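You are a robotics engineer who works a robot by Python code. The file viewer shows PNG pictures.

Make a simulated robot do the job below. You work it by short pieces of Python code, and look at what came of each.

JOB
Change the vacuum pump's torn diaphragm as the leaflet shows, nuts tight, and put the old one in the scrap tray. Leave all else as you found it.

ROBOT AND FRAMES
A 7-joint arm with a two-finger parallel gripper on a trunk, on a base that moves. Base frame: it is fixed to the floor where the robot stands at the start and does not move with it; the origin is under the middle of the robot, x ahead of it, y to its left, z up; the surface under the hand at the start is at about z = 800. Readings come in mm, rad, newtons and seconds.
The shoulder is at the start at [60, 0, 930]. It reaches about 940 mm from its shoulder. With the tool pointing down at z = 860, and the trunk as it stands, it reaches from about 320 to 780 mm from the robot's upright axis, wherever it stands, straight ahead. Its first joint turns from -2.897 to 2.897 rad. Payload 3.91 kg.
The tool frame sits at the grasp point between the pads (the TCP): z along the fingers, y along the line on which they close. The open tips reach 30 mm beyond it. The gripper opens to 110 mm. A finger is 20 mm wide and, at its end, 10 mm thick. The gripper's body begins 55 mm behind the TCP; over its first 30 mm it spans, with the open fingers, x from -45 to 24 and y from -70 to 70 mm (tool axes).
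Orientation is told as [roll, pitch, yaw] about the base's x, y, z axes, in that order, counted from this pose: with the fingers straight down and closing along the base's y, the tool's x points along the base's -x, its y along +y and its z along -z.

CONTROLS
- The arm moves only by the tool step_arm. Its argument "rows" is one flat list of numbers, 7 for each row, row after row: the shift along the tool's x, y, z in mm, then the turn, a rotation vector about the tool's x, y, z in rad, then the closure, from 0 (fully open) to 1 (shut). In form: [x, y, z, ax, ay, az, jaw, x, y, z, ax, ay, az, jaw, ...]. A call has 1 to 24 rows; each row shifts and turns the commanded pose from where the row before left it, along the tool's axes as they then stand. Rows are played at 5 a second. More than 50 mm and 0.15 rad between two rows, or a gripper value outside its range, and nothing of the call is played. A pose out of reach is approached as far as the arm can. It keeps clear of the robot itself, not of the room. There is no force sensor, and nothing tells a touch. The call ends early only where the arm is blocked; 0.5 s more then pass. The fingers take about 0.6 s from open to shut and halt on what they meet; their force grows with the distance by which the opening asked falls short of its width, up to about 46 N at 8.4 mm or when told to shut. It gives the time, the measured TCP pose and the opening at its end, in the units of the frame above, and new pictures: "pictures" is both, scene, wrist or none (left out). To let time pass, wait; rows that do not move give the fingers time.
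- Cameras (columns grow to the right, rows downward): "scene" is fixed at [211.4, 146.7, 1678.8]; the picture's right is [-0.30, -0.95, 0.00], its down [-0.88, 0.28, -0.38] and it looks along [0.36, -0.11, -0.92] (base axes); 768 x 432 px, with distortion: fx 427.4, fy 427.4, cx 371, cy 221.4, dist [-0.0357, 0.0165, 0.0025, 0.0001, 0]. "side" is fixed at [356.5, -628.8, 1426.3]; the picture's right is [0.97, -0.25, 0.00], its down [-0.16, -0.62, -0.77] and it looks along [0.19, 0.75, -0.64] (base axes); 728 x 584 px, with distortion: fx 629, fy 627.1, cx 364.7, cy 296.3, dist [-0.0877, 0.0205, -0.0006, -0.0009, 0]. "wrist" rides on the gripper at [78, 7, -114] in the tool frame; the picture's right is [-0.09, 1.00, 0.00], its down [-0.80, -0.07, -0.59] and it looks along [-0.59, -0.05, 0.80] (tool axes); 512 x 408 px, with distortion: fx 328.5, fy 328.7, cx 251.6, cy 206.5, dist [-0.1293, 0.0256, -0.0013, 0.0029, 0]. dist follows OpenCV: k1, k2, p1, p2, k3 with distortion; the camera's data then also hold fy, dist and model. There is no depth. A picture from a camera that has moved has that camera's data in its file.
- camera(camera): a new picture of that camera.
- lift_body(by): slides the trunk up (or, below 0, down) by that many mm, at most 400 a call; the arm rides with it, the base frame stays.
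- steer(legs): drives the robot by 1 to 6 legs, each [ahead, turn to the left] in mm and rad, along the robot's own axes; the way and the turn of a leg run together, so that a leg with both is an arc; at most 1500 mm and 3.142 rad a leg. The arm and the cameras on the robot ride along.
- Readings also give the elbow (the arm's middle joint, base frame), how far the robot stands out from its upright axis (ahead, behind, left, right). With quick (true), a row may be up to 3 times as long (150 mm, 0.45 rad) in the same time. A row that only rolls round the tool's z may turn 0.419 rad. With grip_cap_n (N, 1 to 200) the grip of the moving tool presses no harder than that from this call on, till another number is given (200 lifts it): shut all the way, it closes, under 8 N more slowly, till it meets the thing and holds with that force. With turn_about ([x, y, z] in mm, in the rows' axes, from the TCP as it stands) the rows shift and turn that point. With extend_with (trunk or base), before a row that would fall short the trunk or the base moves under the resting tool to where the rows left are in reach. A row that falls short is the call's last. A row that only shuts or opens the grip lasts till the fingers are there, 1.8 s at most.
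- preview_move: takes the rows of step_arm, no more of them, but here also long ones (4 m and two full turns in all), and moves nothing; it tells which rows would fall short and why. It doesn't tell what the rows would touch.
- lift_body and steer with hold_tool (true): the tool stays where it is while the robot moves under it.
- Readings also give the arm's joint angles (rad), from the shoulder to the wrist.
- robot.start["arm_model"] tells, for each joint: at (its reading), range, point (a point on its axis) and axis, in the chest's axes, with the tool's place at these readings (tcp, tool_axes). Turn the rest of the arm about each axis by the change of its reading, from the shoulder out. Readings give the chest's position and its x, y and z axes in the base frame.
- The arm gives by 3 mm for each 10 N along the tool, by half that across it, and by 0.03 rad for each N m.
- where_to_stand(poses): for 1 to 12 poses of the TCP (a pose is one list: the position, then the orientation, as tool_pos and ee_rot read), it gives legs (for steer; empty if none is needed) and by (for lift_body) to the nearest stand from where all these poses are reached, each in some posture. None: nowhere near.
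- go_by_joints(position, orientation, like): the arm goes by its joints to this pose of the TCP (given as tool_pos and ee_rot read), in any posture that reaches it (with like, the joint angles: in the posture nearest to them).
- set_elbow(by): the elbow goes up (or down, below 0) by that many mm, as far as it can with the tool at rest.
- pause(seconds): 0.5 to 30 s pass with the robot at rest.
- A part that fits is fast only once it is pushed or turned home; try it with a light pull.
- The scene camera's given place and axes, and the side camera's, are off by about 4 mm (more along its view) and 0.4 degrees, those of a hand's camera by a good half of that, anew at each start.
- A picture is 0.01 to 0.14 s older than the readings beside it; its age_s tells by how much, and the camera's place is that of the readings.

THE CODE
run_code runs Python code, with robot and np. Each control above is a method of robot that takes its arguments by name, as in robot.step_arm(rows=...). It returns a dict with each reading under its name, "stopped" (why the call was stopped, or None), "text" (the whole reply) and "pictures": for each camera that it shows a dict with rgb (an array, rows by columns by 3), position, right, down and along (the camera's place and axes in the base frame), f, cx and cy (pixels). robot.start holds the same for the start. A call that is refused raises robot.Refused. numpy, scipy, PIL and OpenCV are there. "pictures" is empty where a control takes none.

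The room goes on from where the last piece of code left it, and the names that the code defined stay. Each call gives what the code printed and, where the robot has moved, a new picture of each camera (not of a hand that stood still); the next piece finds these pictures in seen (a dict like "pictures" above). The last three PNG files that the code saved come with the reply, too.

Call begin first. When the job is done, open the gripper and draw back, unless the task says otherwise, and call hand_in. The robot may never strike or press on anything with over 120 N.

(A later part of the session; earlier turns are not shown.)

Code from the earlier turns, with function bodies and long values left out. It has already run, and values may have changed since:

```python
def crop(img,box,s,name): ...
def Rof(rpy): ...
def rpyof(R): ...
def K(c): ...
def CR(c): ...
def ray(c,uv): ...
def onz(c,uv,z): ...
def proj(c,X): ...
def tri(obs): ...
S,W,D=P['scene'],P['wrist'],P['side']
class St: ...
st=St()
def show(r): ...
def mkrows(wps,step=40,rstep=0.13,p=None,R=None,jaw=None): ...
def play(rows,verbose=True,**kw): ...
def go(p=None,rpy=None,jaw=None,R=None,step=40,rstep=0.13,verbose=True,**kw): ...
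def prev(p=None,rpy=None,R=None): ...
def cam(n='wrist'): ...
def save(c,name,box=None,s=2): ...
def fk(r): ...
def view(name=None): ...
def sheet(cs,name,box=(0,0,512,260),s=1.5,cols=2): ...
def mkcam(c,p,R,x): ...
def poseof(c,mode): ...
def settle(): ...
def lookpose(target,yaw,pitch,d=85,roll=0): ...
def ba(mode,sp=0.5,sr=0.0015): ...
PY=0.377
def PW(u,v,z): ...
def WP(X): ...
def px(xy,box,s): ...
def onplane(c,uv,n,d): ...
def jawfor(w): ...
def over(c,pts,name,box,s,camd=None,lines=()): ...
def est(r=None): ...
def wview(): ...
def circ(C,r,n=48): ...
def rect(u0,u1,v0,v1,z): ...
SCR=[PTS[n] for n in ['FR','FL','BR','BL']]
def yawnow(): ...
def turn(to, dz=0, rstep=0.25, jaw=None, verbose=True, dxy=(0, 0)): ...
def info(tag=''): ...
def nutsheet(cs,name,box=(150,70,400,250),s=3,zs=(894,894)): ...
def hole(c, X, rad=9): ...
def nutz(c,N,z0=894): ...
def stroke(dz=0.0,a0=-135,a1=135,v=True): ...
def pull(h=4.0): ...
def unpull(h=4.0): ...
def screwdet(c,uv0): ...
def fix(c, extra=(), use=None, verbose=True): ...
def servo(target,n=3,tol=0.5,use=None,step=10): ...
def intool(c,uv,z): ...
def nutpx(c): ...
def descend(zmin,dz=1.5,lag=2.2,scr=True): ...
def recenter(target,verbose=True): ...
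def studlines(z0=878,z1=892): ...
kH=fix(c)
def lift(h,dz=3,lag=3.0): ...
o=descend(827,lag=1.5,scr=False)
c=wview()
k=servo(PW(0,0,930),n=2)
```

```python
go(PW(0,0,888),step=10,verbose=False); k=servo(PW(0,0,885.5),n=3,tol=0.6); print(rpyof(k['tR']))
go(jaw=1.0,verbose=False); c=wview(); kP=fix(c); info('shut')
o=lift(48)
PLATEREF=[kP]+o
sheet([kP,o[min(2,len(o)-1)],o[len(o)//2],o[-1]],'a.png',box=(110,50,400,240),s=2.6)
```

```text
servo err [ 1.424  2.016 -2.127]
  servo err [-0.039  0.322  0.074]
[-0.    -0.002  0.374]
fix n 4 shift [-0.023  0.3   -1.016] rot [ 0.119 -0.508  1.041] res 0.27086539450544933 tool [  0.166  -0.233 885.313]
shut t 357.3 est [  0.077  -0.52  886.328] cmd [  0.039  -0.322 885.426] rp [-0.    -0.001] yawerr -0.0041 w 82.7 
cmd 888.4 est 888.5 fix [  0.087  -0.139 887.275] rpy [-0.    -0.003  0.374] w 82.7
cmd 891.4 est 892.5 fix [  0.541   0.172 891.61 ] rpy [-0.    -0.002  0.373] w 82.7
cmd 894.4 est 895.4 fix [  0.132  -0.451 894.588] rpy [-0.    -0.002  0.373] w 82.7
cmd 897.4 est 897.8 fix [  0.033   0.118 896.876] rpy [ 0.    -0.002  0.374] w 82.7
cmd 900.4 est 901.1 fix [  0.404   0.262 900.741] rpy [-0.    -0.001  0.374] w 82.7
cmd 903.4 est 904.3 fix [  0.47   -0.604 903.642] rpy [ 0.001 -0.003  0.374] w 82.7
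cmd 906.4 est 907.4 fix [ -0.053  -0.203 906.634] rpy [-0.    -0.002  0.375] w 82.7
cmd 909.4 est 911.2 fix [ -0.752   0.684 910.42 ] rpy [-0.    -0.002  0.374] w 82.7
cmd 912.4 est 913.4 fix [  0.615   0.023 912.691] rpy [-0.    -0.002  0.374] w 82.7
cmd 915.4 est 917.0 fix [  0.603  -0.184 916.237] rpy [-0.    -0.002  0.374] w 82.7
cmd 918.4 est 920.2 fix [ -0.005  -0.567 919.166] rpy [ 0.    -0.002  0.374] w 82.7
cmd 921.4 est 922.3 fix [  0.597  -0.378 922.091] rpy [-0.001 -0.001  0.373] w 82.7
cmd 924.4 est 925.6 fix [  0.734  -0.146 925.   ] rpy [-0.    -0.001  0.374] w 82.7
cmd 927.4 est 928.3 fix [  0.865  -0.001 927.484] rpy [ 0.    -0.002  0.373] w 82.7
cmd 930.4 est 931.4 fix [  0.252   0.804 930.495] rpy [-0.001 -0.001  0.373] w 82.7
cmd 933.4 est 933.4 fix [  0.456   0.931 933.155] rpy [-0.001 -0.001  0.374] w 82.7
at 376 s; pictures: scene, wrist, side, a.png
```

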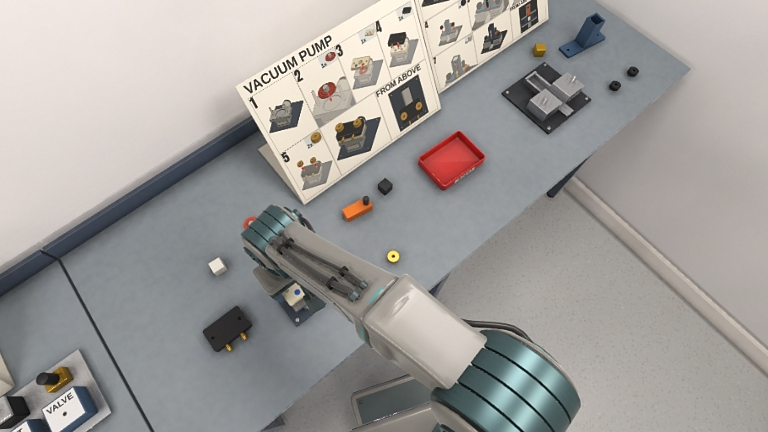

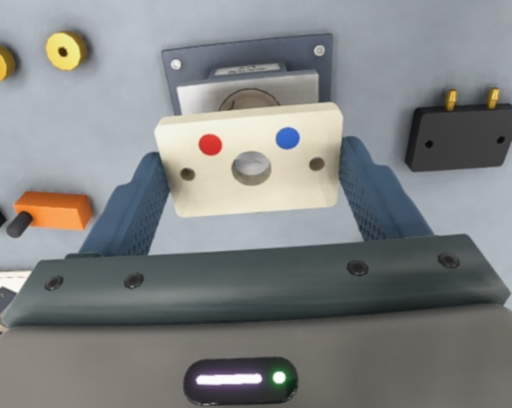

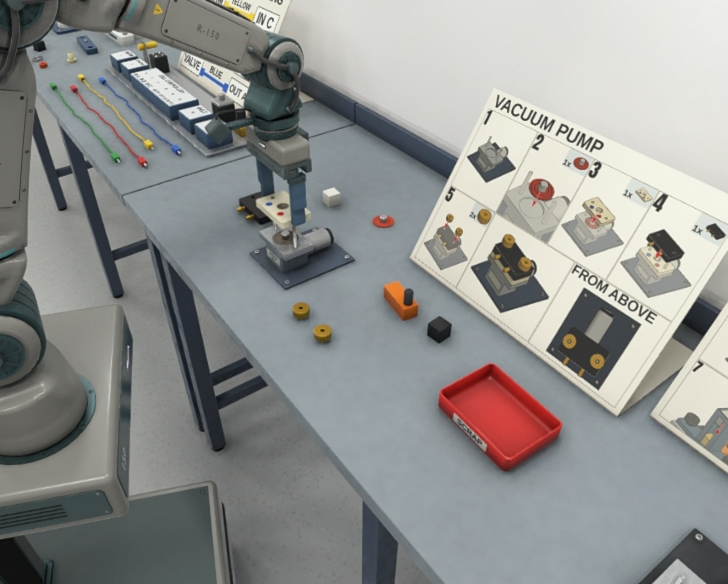

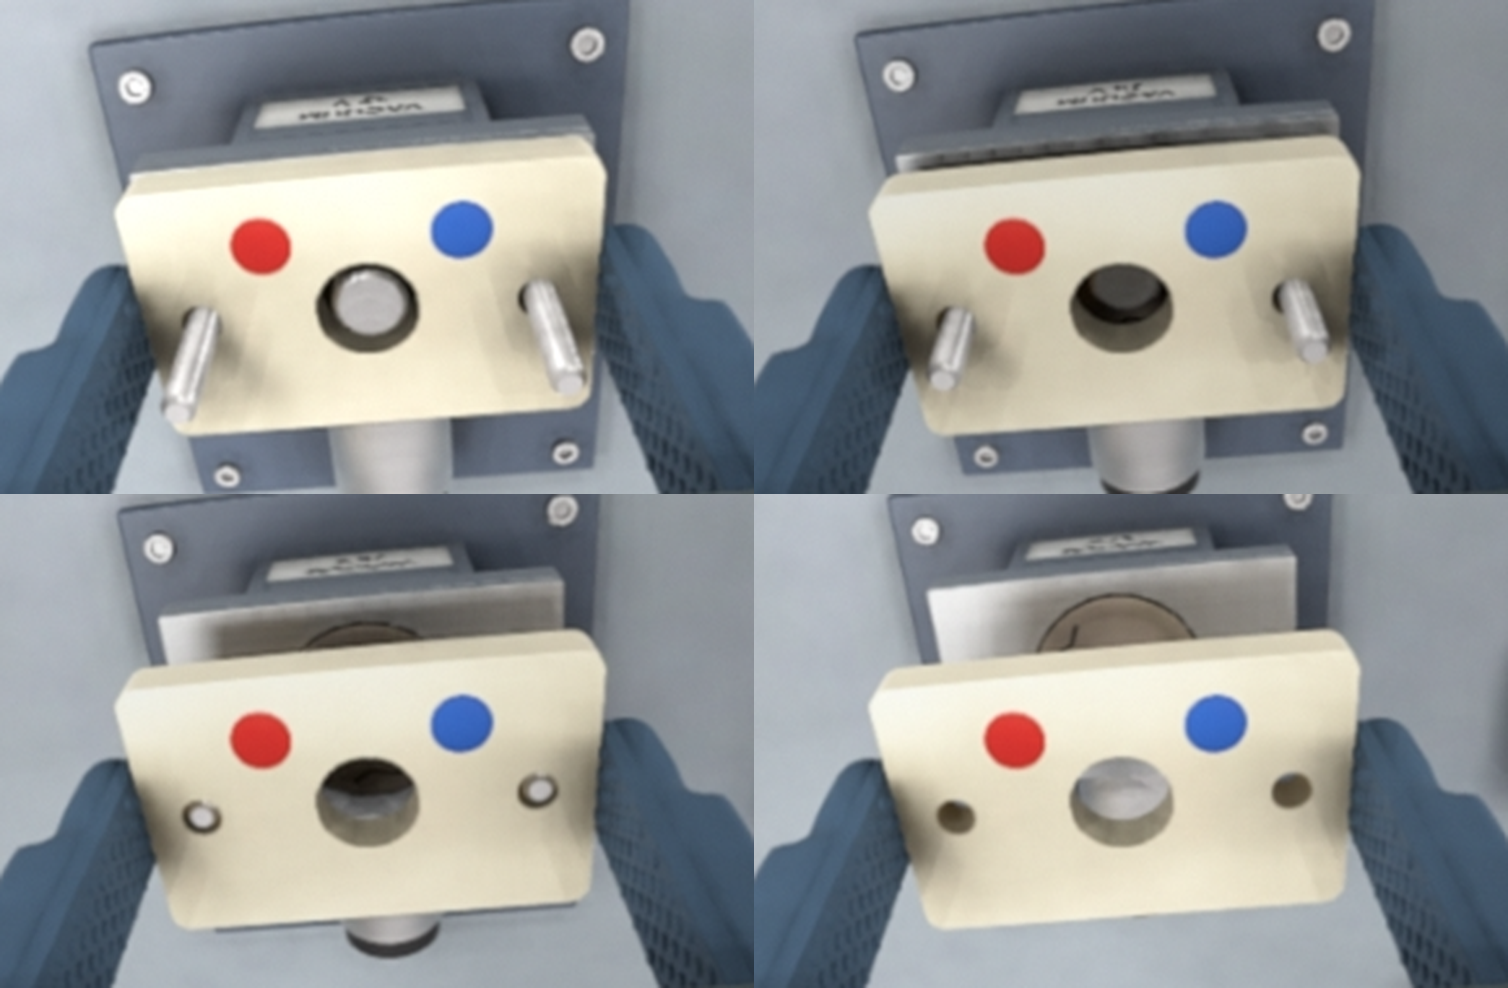

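```python
go(st.p+[0,0,16],step=10,verbose=False)
go(PW(-50,170,950),step=25,verbose=False); go(PW(-50,170,845),step=20,verbose=False); c=wview(); st.p=c['tp'].copy(); info('low')
go(st.p*[1,1,0]+[0,0,838.5],step=4,verbose=False)
o=descend(827,lag=1.5,scr=False)
```

```text
low t 381.3 est [-50.742 169.963 847.986] cmd [-50.742 169.963 847.986] rp [ 0.    -0.002] yawerr -0.0030 w 82.7 
cmd 837.0 est 835.6 fix [-49.132 170.434 835.602] rp [-0.    -0.002] w 82.7
cmd 835.5 est 834.9 fix [-50.45  170.207 834.885] rp [-0.001 -0.002] w 82.7
cmd 834.0 est 834.5 fix [-50.274 170.362 834.489] rp [-0.    -0.002] w 82.7
cmd 832.5 est 834.5 fix [-50.495 170.186 834.541] rp [-0.    -0.002] w 82.7
at 386 s; pictures: scene, wrist, side
```

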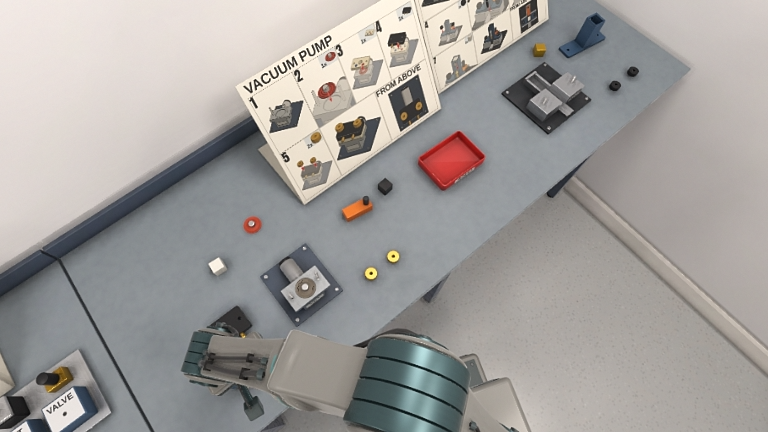

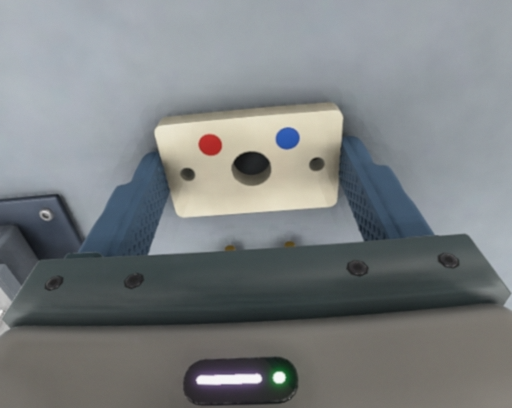

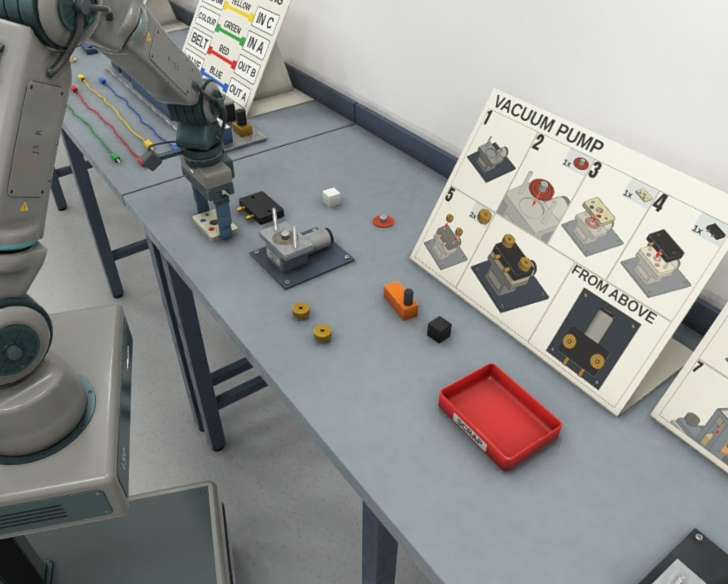

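```python
go(st.p+[0,0,2.5],step=3,verbose=False); settle()
go(jaw=jawfor(102),verbose=False); c=wview(); info('open'); PLATEP=c['tp'].copy(); PLATEV=c
go(st.p+[0,0,30],step=10,verbose=False); go(st.p*[1,1,0]+[0,0,960],verbose=False)
go(PW(0,0,960),verbose=False); go(PW(0,0,930),step=15,verbose=False); kd0=servo(PW(0,0,930),n=2)
go(PW(0,0,975),verbose=False)
p,R=lookpose(PW(0,0,862),PY,-0.5,d=80); print(WP(p)); go(p,R=R,verbose=False); c=wview(); kd1=fix(c)
go(PW(0,0,975),[0,0,PY],verbose=False); st.yaw=PY
L=[rect(-26,26,-42,42,853),circ(PW(0,0,853),20),circ(PW(0,0,861),7)]
over(kd0,SCR,'a.png',(170,60,340,190),7,lines=L); over(kd1,SCR,'b.png',(170,60,340,190),7,lines=L); save(kd1,'c.png',(170,60,340,190),7)
```

```text
open t 388.1 est [-50.463 170.651 832.96 ] cmd [-50.742 169.963 835.   ] rp [-0.    -0.001] yawerr -0.0038 w 101.7 
  servo err [-0.048  1.269  0.964]
  servo err [-0.407 -0.575  0.151]
[-45.964   0.703 935.624]
fix n 2 shift [ 0.63   0.359 -0.575] rot [-0.812 -0.418  1.373] res 0.282631920694115 tool [-42.222   2.393 933.544]
at 398 s; pictures: scene, wrist, side, a.png, b.png, c.png
```

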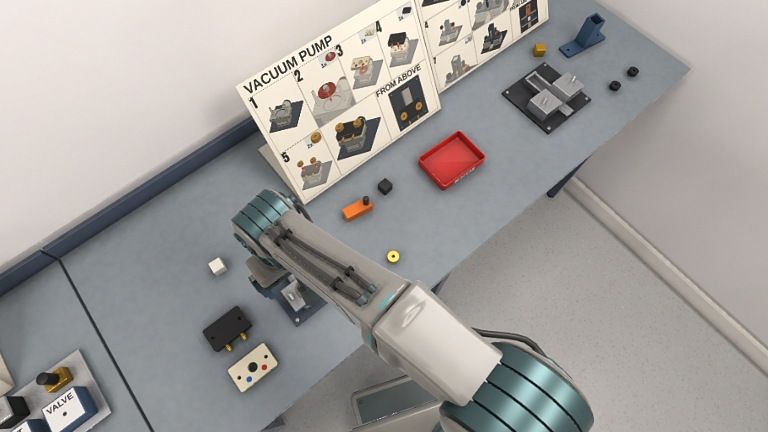

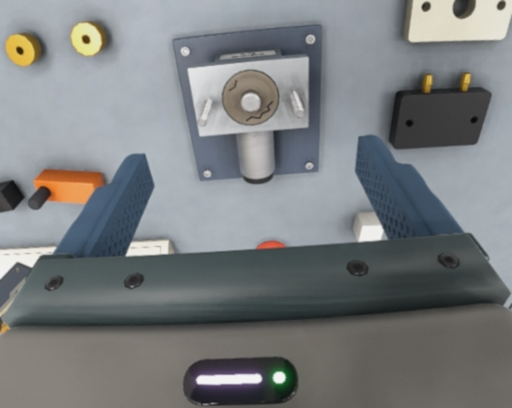

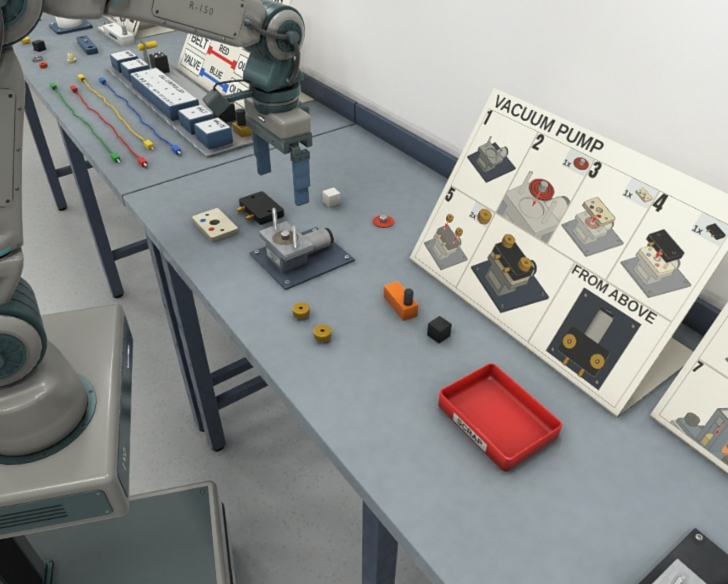

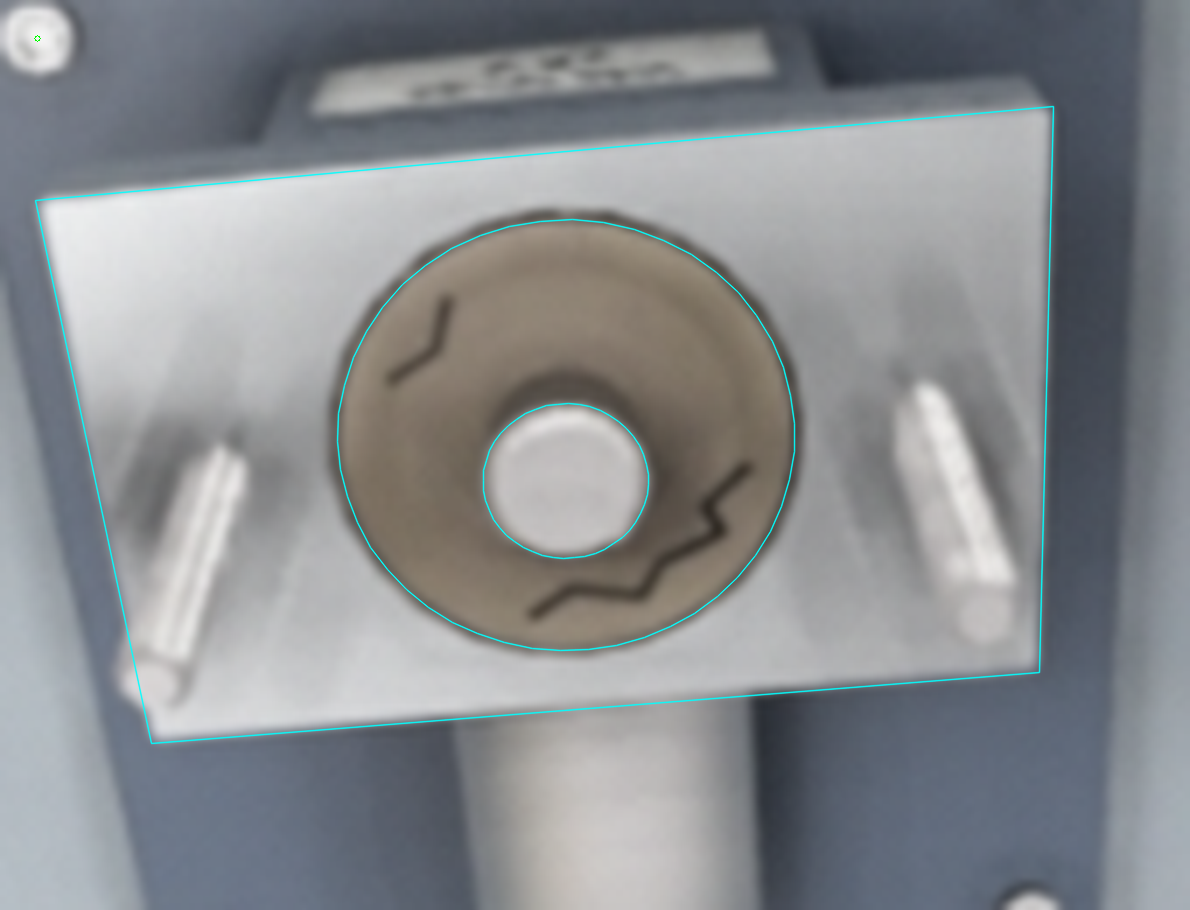

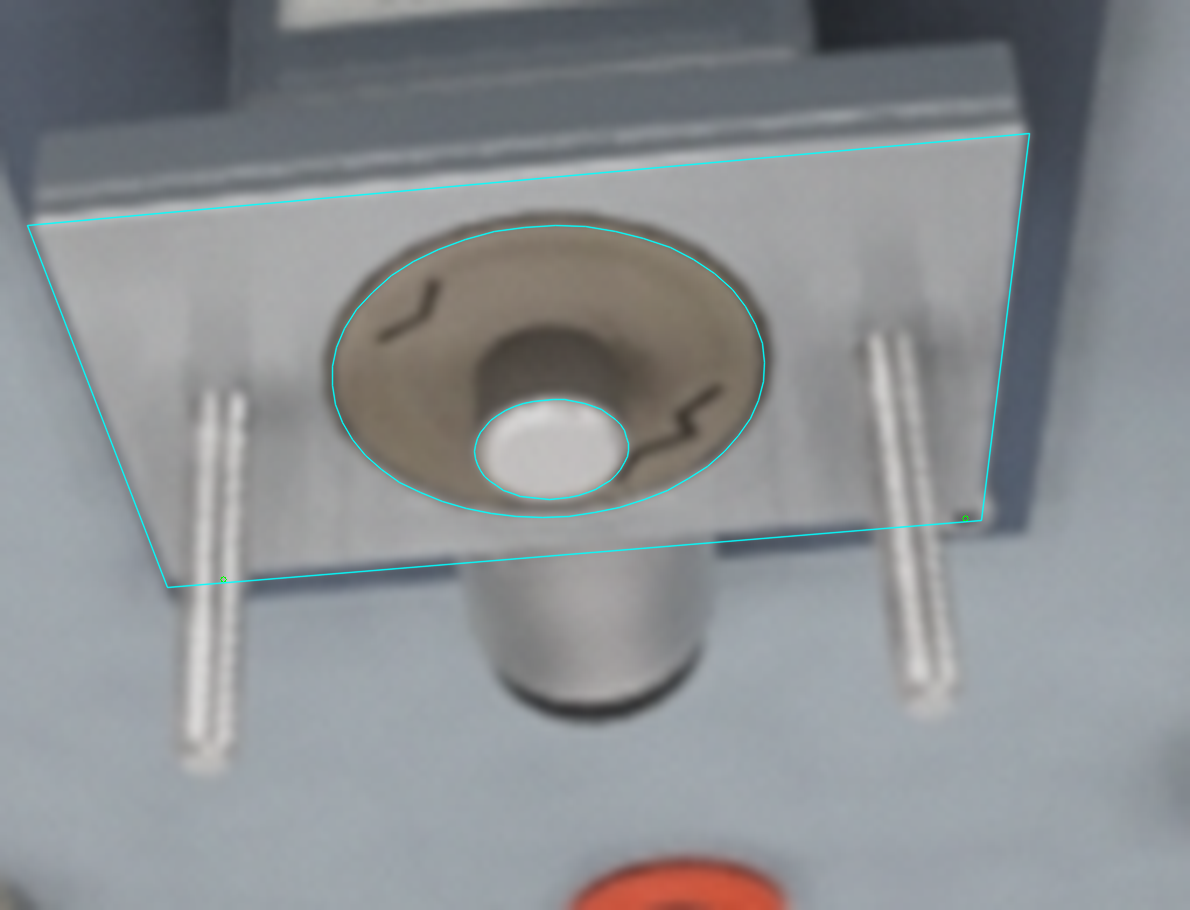

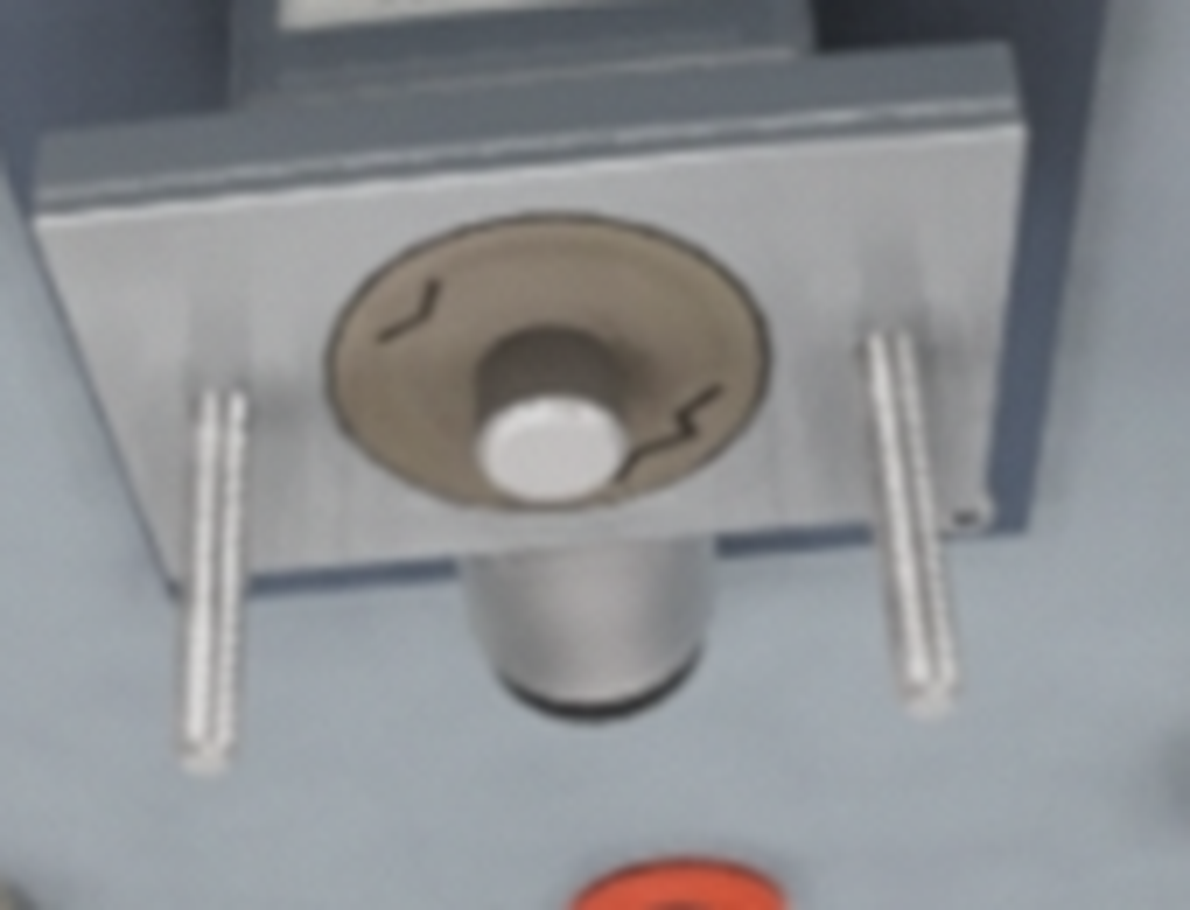

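```python
cs=[tri([(S,a),(D,b)]) for a,b in [((459,131),(492,364)),((485,156),(563,425)),((444,187),(507,461)),((418,159),(439,393))]]
for X,e in cs: print(X,WP(X),e)
TRAY=np.mean([X for X,e in cs],0); print(TRAY,WP(TRAY))
go(jaw=jawfor(30),verbose=False); turn(PY+np.pi/2,verbose=False); go(None,[0,-0.002,PY+np.pi/2],verbose=False)
go(PW(0,0,935),step=15,verbose=False); k=servo(PW(0,0,932),n=2)
go(PW(0,0,892),step=10,verbose=False); k=servo(PW(0,0,890),n=2)
go(PW(0,0,885),step=3,verbose=False); k=servo(PW(0,0,884.3),n=2); print(rpyof(k['tR']))
over(k,SCR,'a.png',(170,90,340,220),7,lines=[rect(-26,26,-42,42,852),circ(PW(0,0,852),20),circ(PW(0,0,861),7)]);
```

```text
[ 633.275 -182.51   921.043] [  29.861 -436.093  921.043] [15.58, 15.58]
[ 648.76  -254.322  857.087] [  17.823 -508.563  857.087] [35.34, 35.34]
[ 652.998 -183.125  701.519] [  47.973 -443.927  701.519] [20.06, 20.06]
[ 624.29  -110.456  815.815] [  48.033 -365.792  815.815] [39.26, 39.26]
[ 639.831 -182.603  823.866] [  35.922 -438.594  823.866]
  servo err [-0.806 -0.747 -2.217]
  servo err [ 0.474 -0.795  0.476]
  servo err [-1.309 -0.135 -2.563]
  servo err [ 0.634 -0.04   0.865]
  servo err [-0.026  0.438  0.196]
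[-0.001 -0.004  1.943]
at 407 s; pictures: scene, wrist, side, a.png
```

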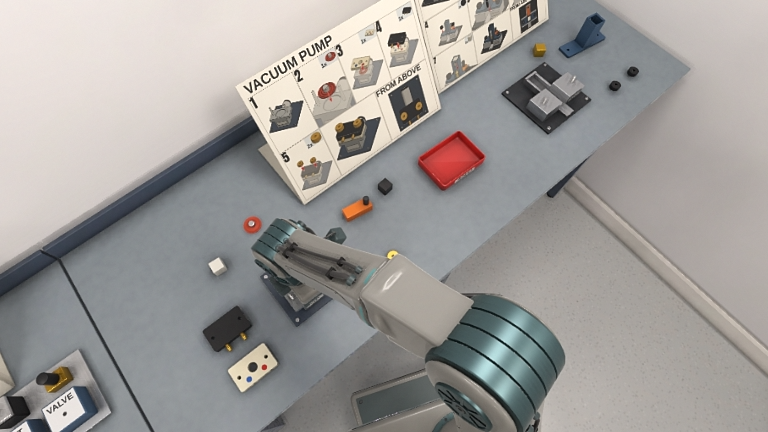

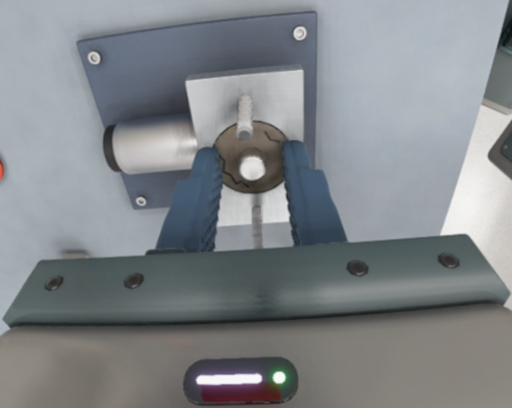

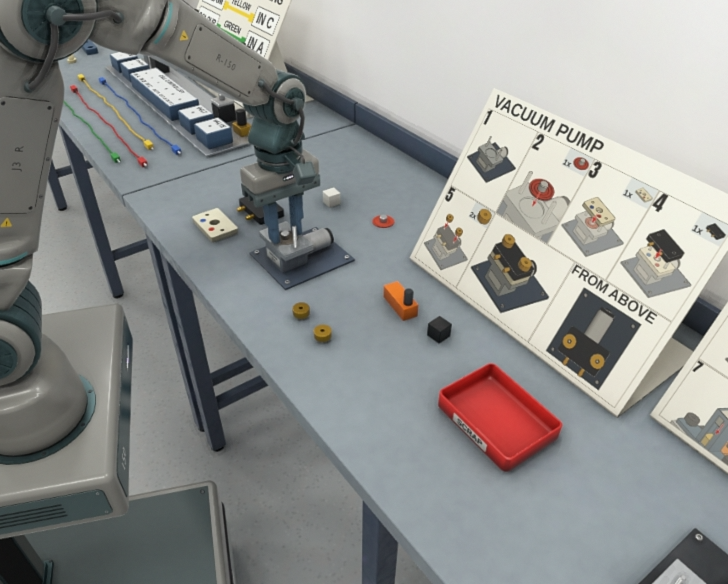

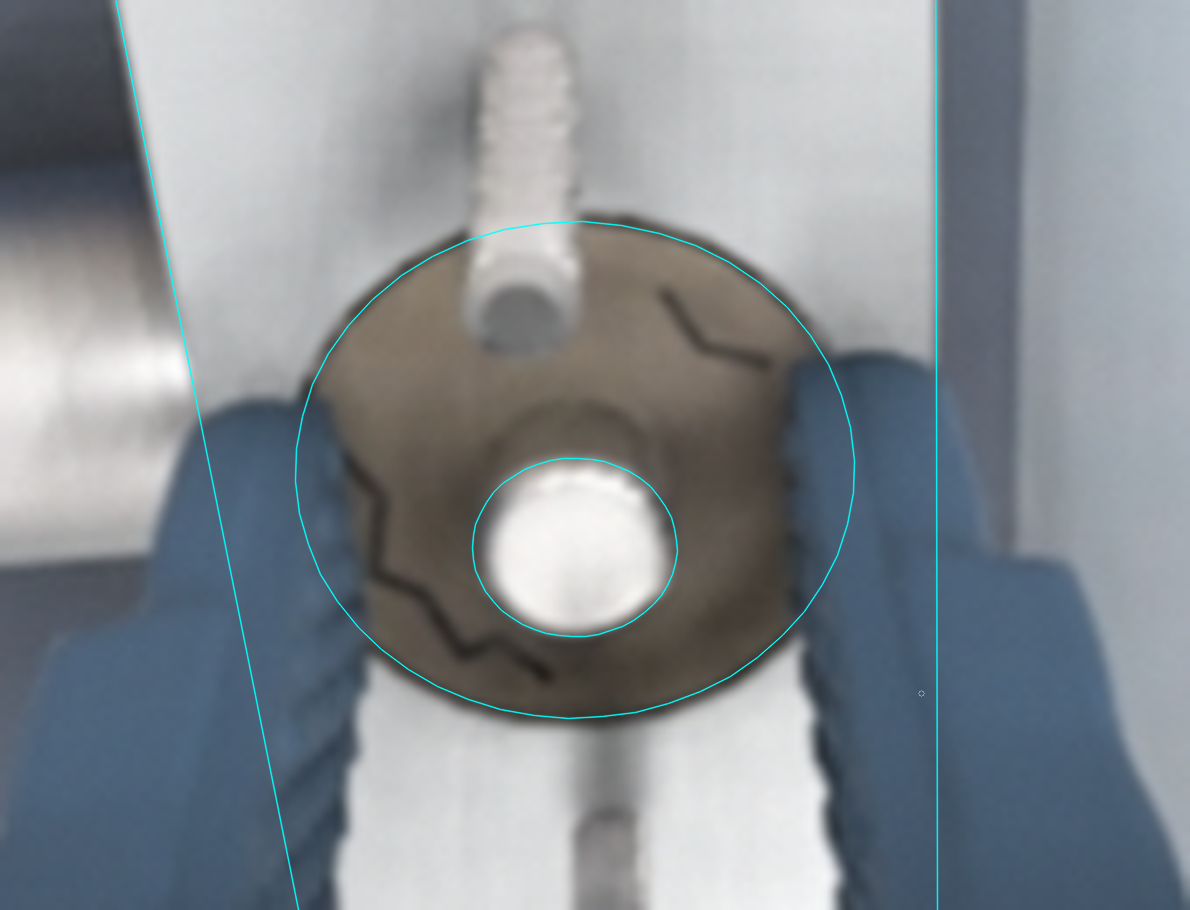

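```python
go(jaw=1.0,verbose=False,grip_cap_n=20); settle(); c=wview(); kD=fix(c); info('shut')
o=lift(12,dz=3)
DREF=[kD]+o
sheet([kD,o[0],o[1],o[-1]],'a.png',box=(170,90,340,220),s=4.4)
cs=[tri([(S,a),(D,b)]) for a,b in [((418,159),(492,364)),((459,131),(563,425)),((485,156),(507,461)),((444,187),(439,393))]]
for X,e in cs: print(X,WP(X),e)
cs=[tri([(S,a),(D,b)]) for a,b in [((459,131),(563,425)),((485,156),(507,461)),((444,187),(439,393)),((418,159),(492,364))]]
TRAY=np.mean([X for X,e in cs],0); print(TRAY,WP(TRAY))
```

```text
fix n 3 shift [-0.597 -0.179 -0.27 ] rot [-0.369  0.369 -1.339] res 0.23963561929682697 tool [  0.063  -0.382 884.193]
shut t 409.8 est [  0.685  -0.436 884.462] cmd [  0.026  -0.438 884.104] rp [ 0.    -0.004] yawerr -0.0033 w 12.9 
cmd 887.1 est 888.9 fix [  0.083  -0.572 888.384] rpy [-0.    -0.004  1.944] w 12.9
cmd 890.1 est 892.1 fix [ -0.728   0.043 891.497] rpy [-0.001 -0.004  1.944] w 12.9
cmd 893.1 est 894.8 fix [ -2.016   0.069 894.291] rpy [-0.    -0.003  1.945] w 12.9
cmd 896.1 est 897.3 fix [ -0.634  -0.589 897.188] rpy [ 0.    -0.003  1.945] w 12.9
[ 663.707 -107.597  826.087] [  85.734 -377.645  826.087] [0.72, 0.72]
[ 706.257 -226.252  827.421] [  81.615 -503.631  827.421] [0.55, 0.55]
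[ 621.126 -256.898  828.84 ] [  -8.819 -500.785  828.84 ] [1.98, 1.98]
[ 578.199 -138.472  826.621] [  -5.136 -374.873  826.621] [0.7, 0.7]
[ 642.322 -182.305  827.242] [  38.349 -439.233  827.242]
at 415 s; pictures: scene, wrist, side, a.png
```

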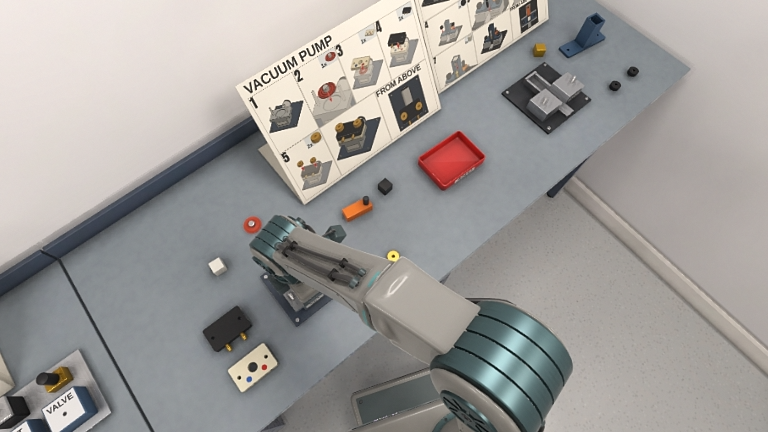

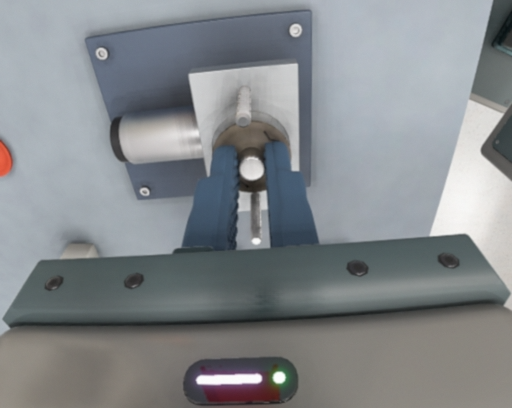

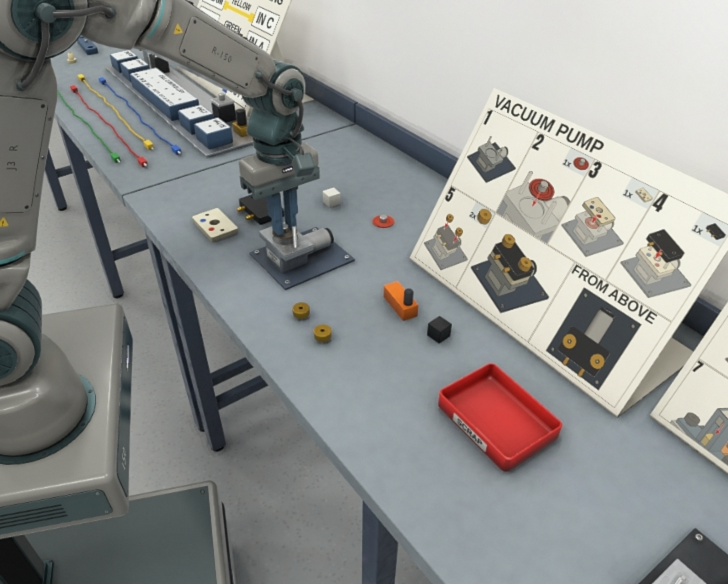

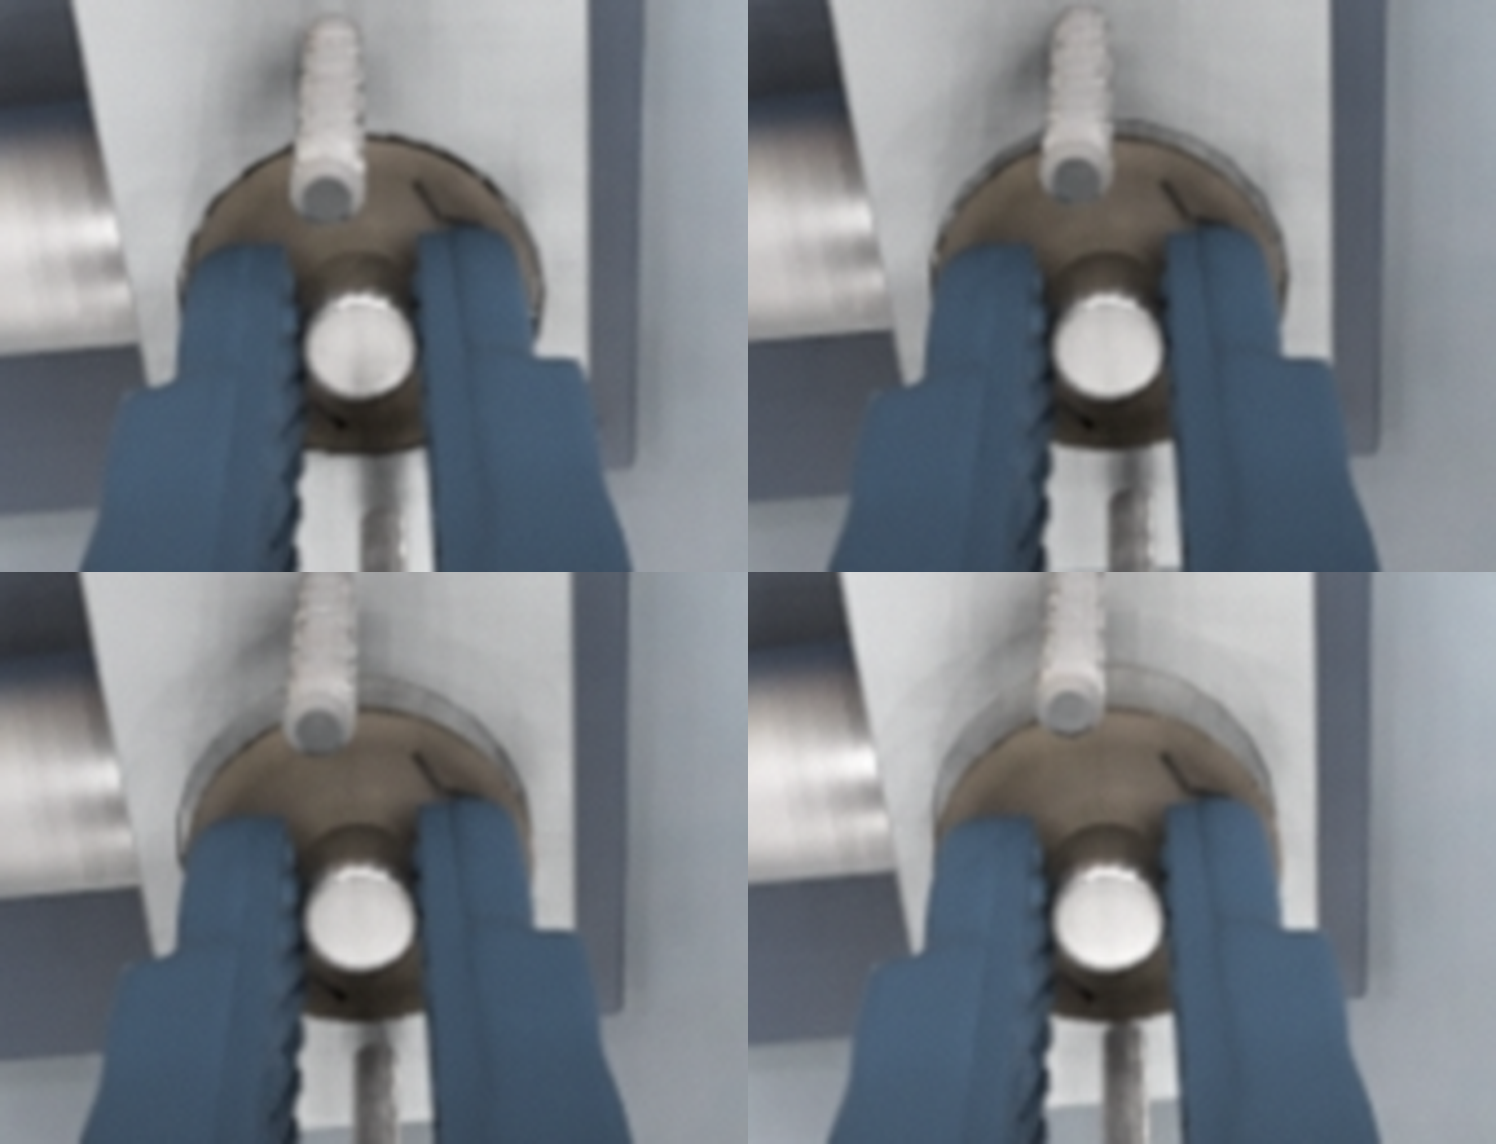

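```python
go(PW(0,0,955),step=12,verbose=False); turn(PY,verbose=False)
go(PW(25,-60,955),step=25,verbose=False); c=wview(); kE=fix(c); save(kE,'a.png',(240,20,440,180),6)
go(PW(38,-439,955),[0,-0.002,PY],step=30,verbose=False); go(PW(38,-439,875),step=20,verbose=False); c=wview(); st.p=c['tp'].copy(); info('over tray')
```

```text
fix n 2 shift [ 0.127  0.309 -0.378] rot [-0.271  0.03  -0.062] res 0.09332068260451365 tool [ 25.718 -60.553 956.433]
over tray t 424.2 est [  38.3   -440.053  877.616] cmd [  38.3   -440.053  877.616] rp [ 0.    -0.003] yawerr 0.0003 w 12.9
at 424 s; pictures: scene, wrist, side, a.png
```

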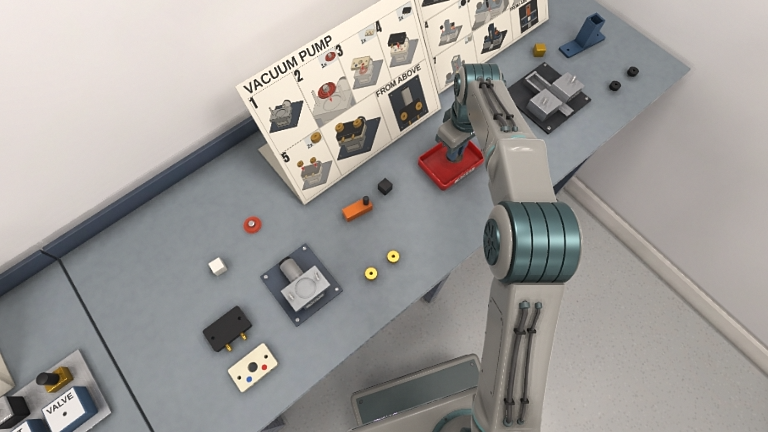

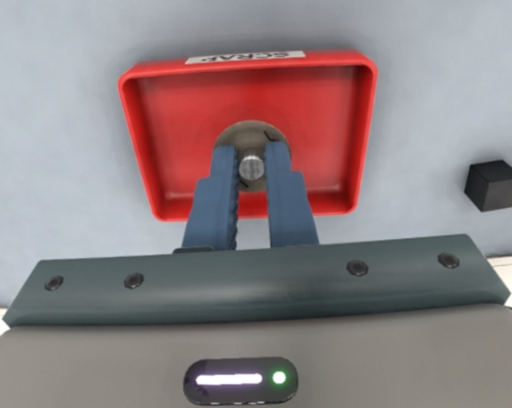

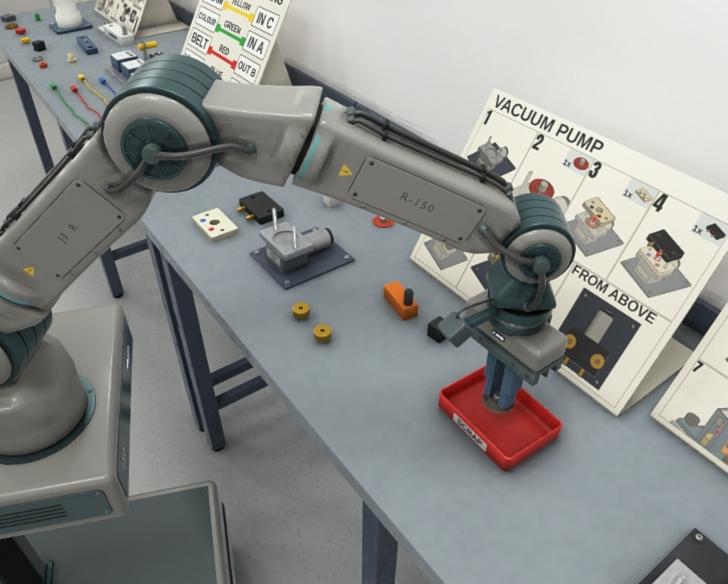

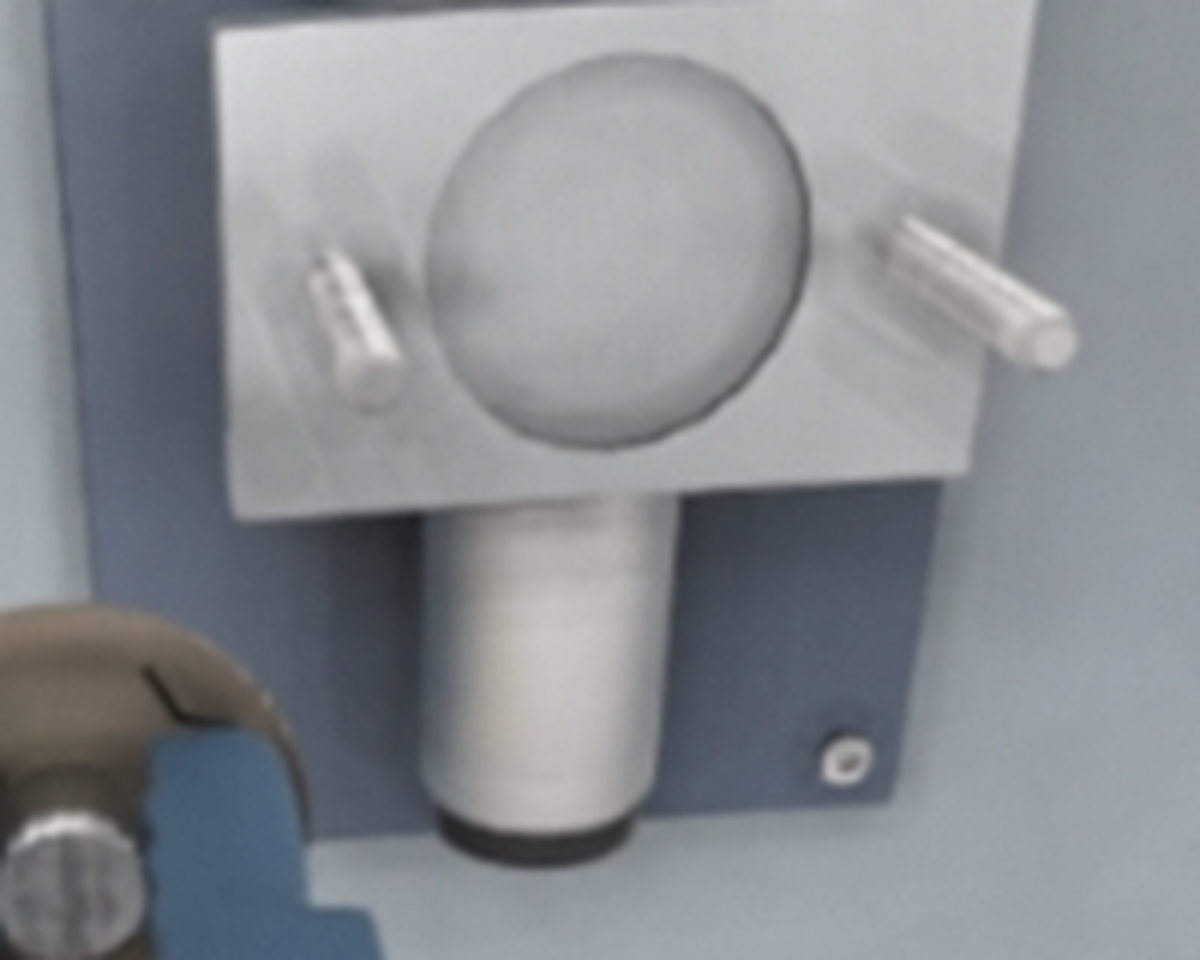

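```python
go(st.p*[1,1,0]+[0,0,846],step=10,verbose=False); c=wview(); st.p=c['tp'].copy(); info()
o=descend(832,lag=1.3,scr=False)
```

```text
t 425.8 est [  36.975 -440.077  846.786] cmd [  36.975 -440.077  846.786] rp [-0.001 -0.005] yawerr -0.0004 w 12.9 
cmd 845.3 est 844.8 fix [  38.168 -439.808  844.827] rp [-0.    -0.004] w 12.9
cmd 843.8 est 841.9 fix [  37.298 -439.977  841.934] rp [-0.001 -0.004] w 12.9
cmd 842.3 est 840.5 fix [  38.904 -440.393  840.544] rp [-0.001 -0.004] w 12.9
cmd 840.8 est 840.0 fix [  38.024 -439.741  839.992] rp [-0.    -0.003] w 12.9
cmd 839.3 est 840.0 fix [  38.152 -439.716  840.032] rp [-0.    -0.006] w 12.9
cmd 837.8 est 839.8 fix [  37.636 -439.794  839.819] rp [-0.002 -0.006] w 12.9
at 432 s; pictures: scene, wrist, side
```

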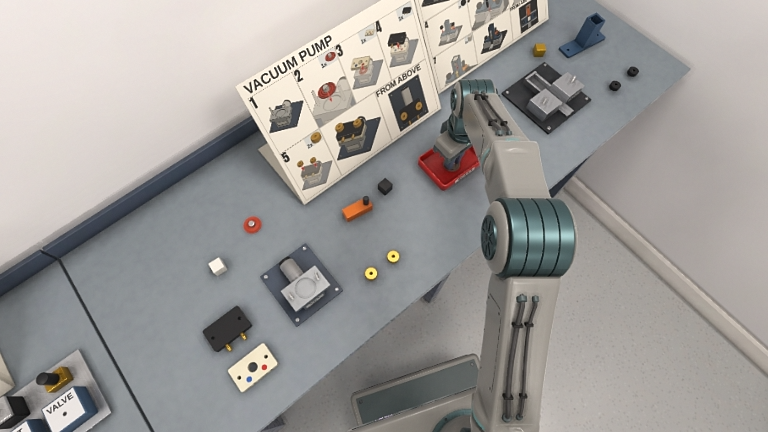

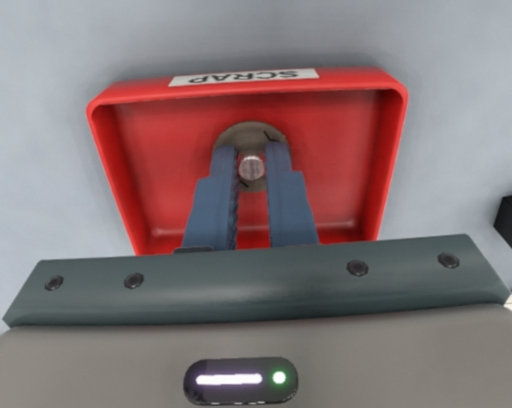

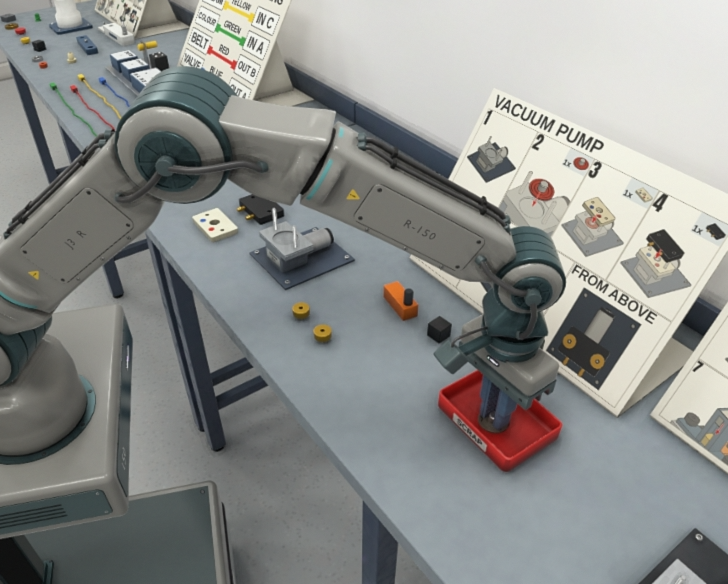

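```python
go(st.p+[0,0,3.0],step=3,verbose=False); settle()
go(jaw=jawfor(32),verbose=False); settle(); info('open')
go(st.p+[0,0,30],step=10,verbose=False); go(st.p*[1,1,0]+[0,0,965],verbose=False); ct=wview()
go(PW(38,10,965),step=35,verbose=False); go(PW(190,10,965),step=30,verbose=False); ca=wview(); info()
go(PW(195,8,890),step=20,verbose=False); cb=wview(); info()
sheet([ct,ca,cb],'a.png',box=(150,30,360,220),s=3.5)
```

```text
open t 433.8 est [  37.266 -440.37   837.103] cmd [  36.975 -440.077  840.786] rp [-0.001 -0.004] yawerr 0.0007 w 31.5 
 t 441.6 est [192.153  10.601 962.792] cmd [190.  10. 965.] rp [-0.001 -0.003] yawerr 0.0002 w 31.5 
 t 443.3 est [197.884   6.581 886.594] cmd [195.   8. 890.] rp [-0.001 -0.003] yawerr 0.0009 w 31.5
at 443 s; pictures: scene, wrist, side, a.png
```

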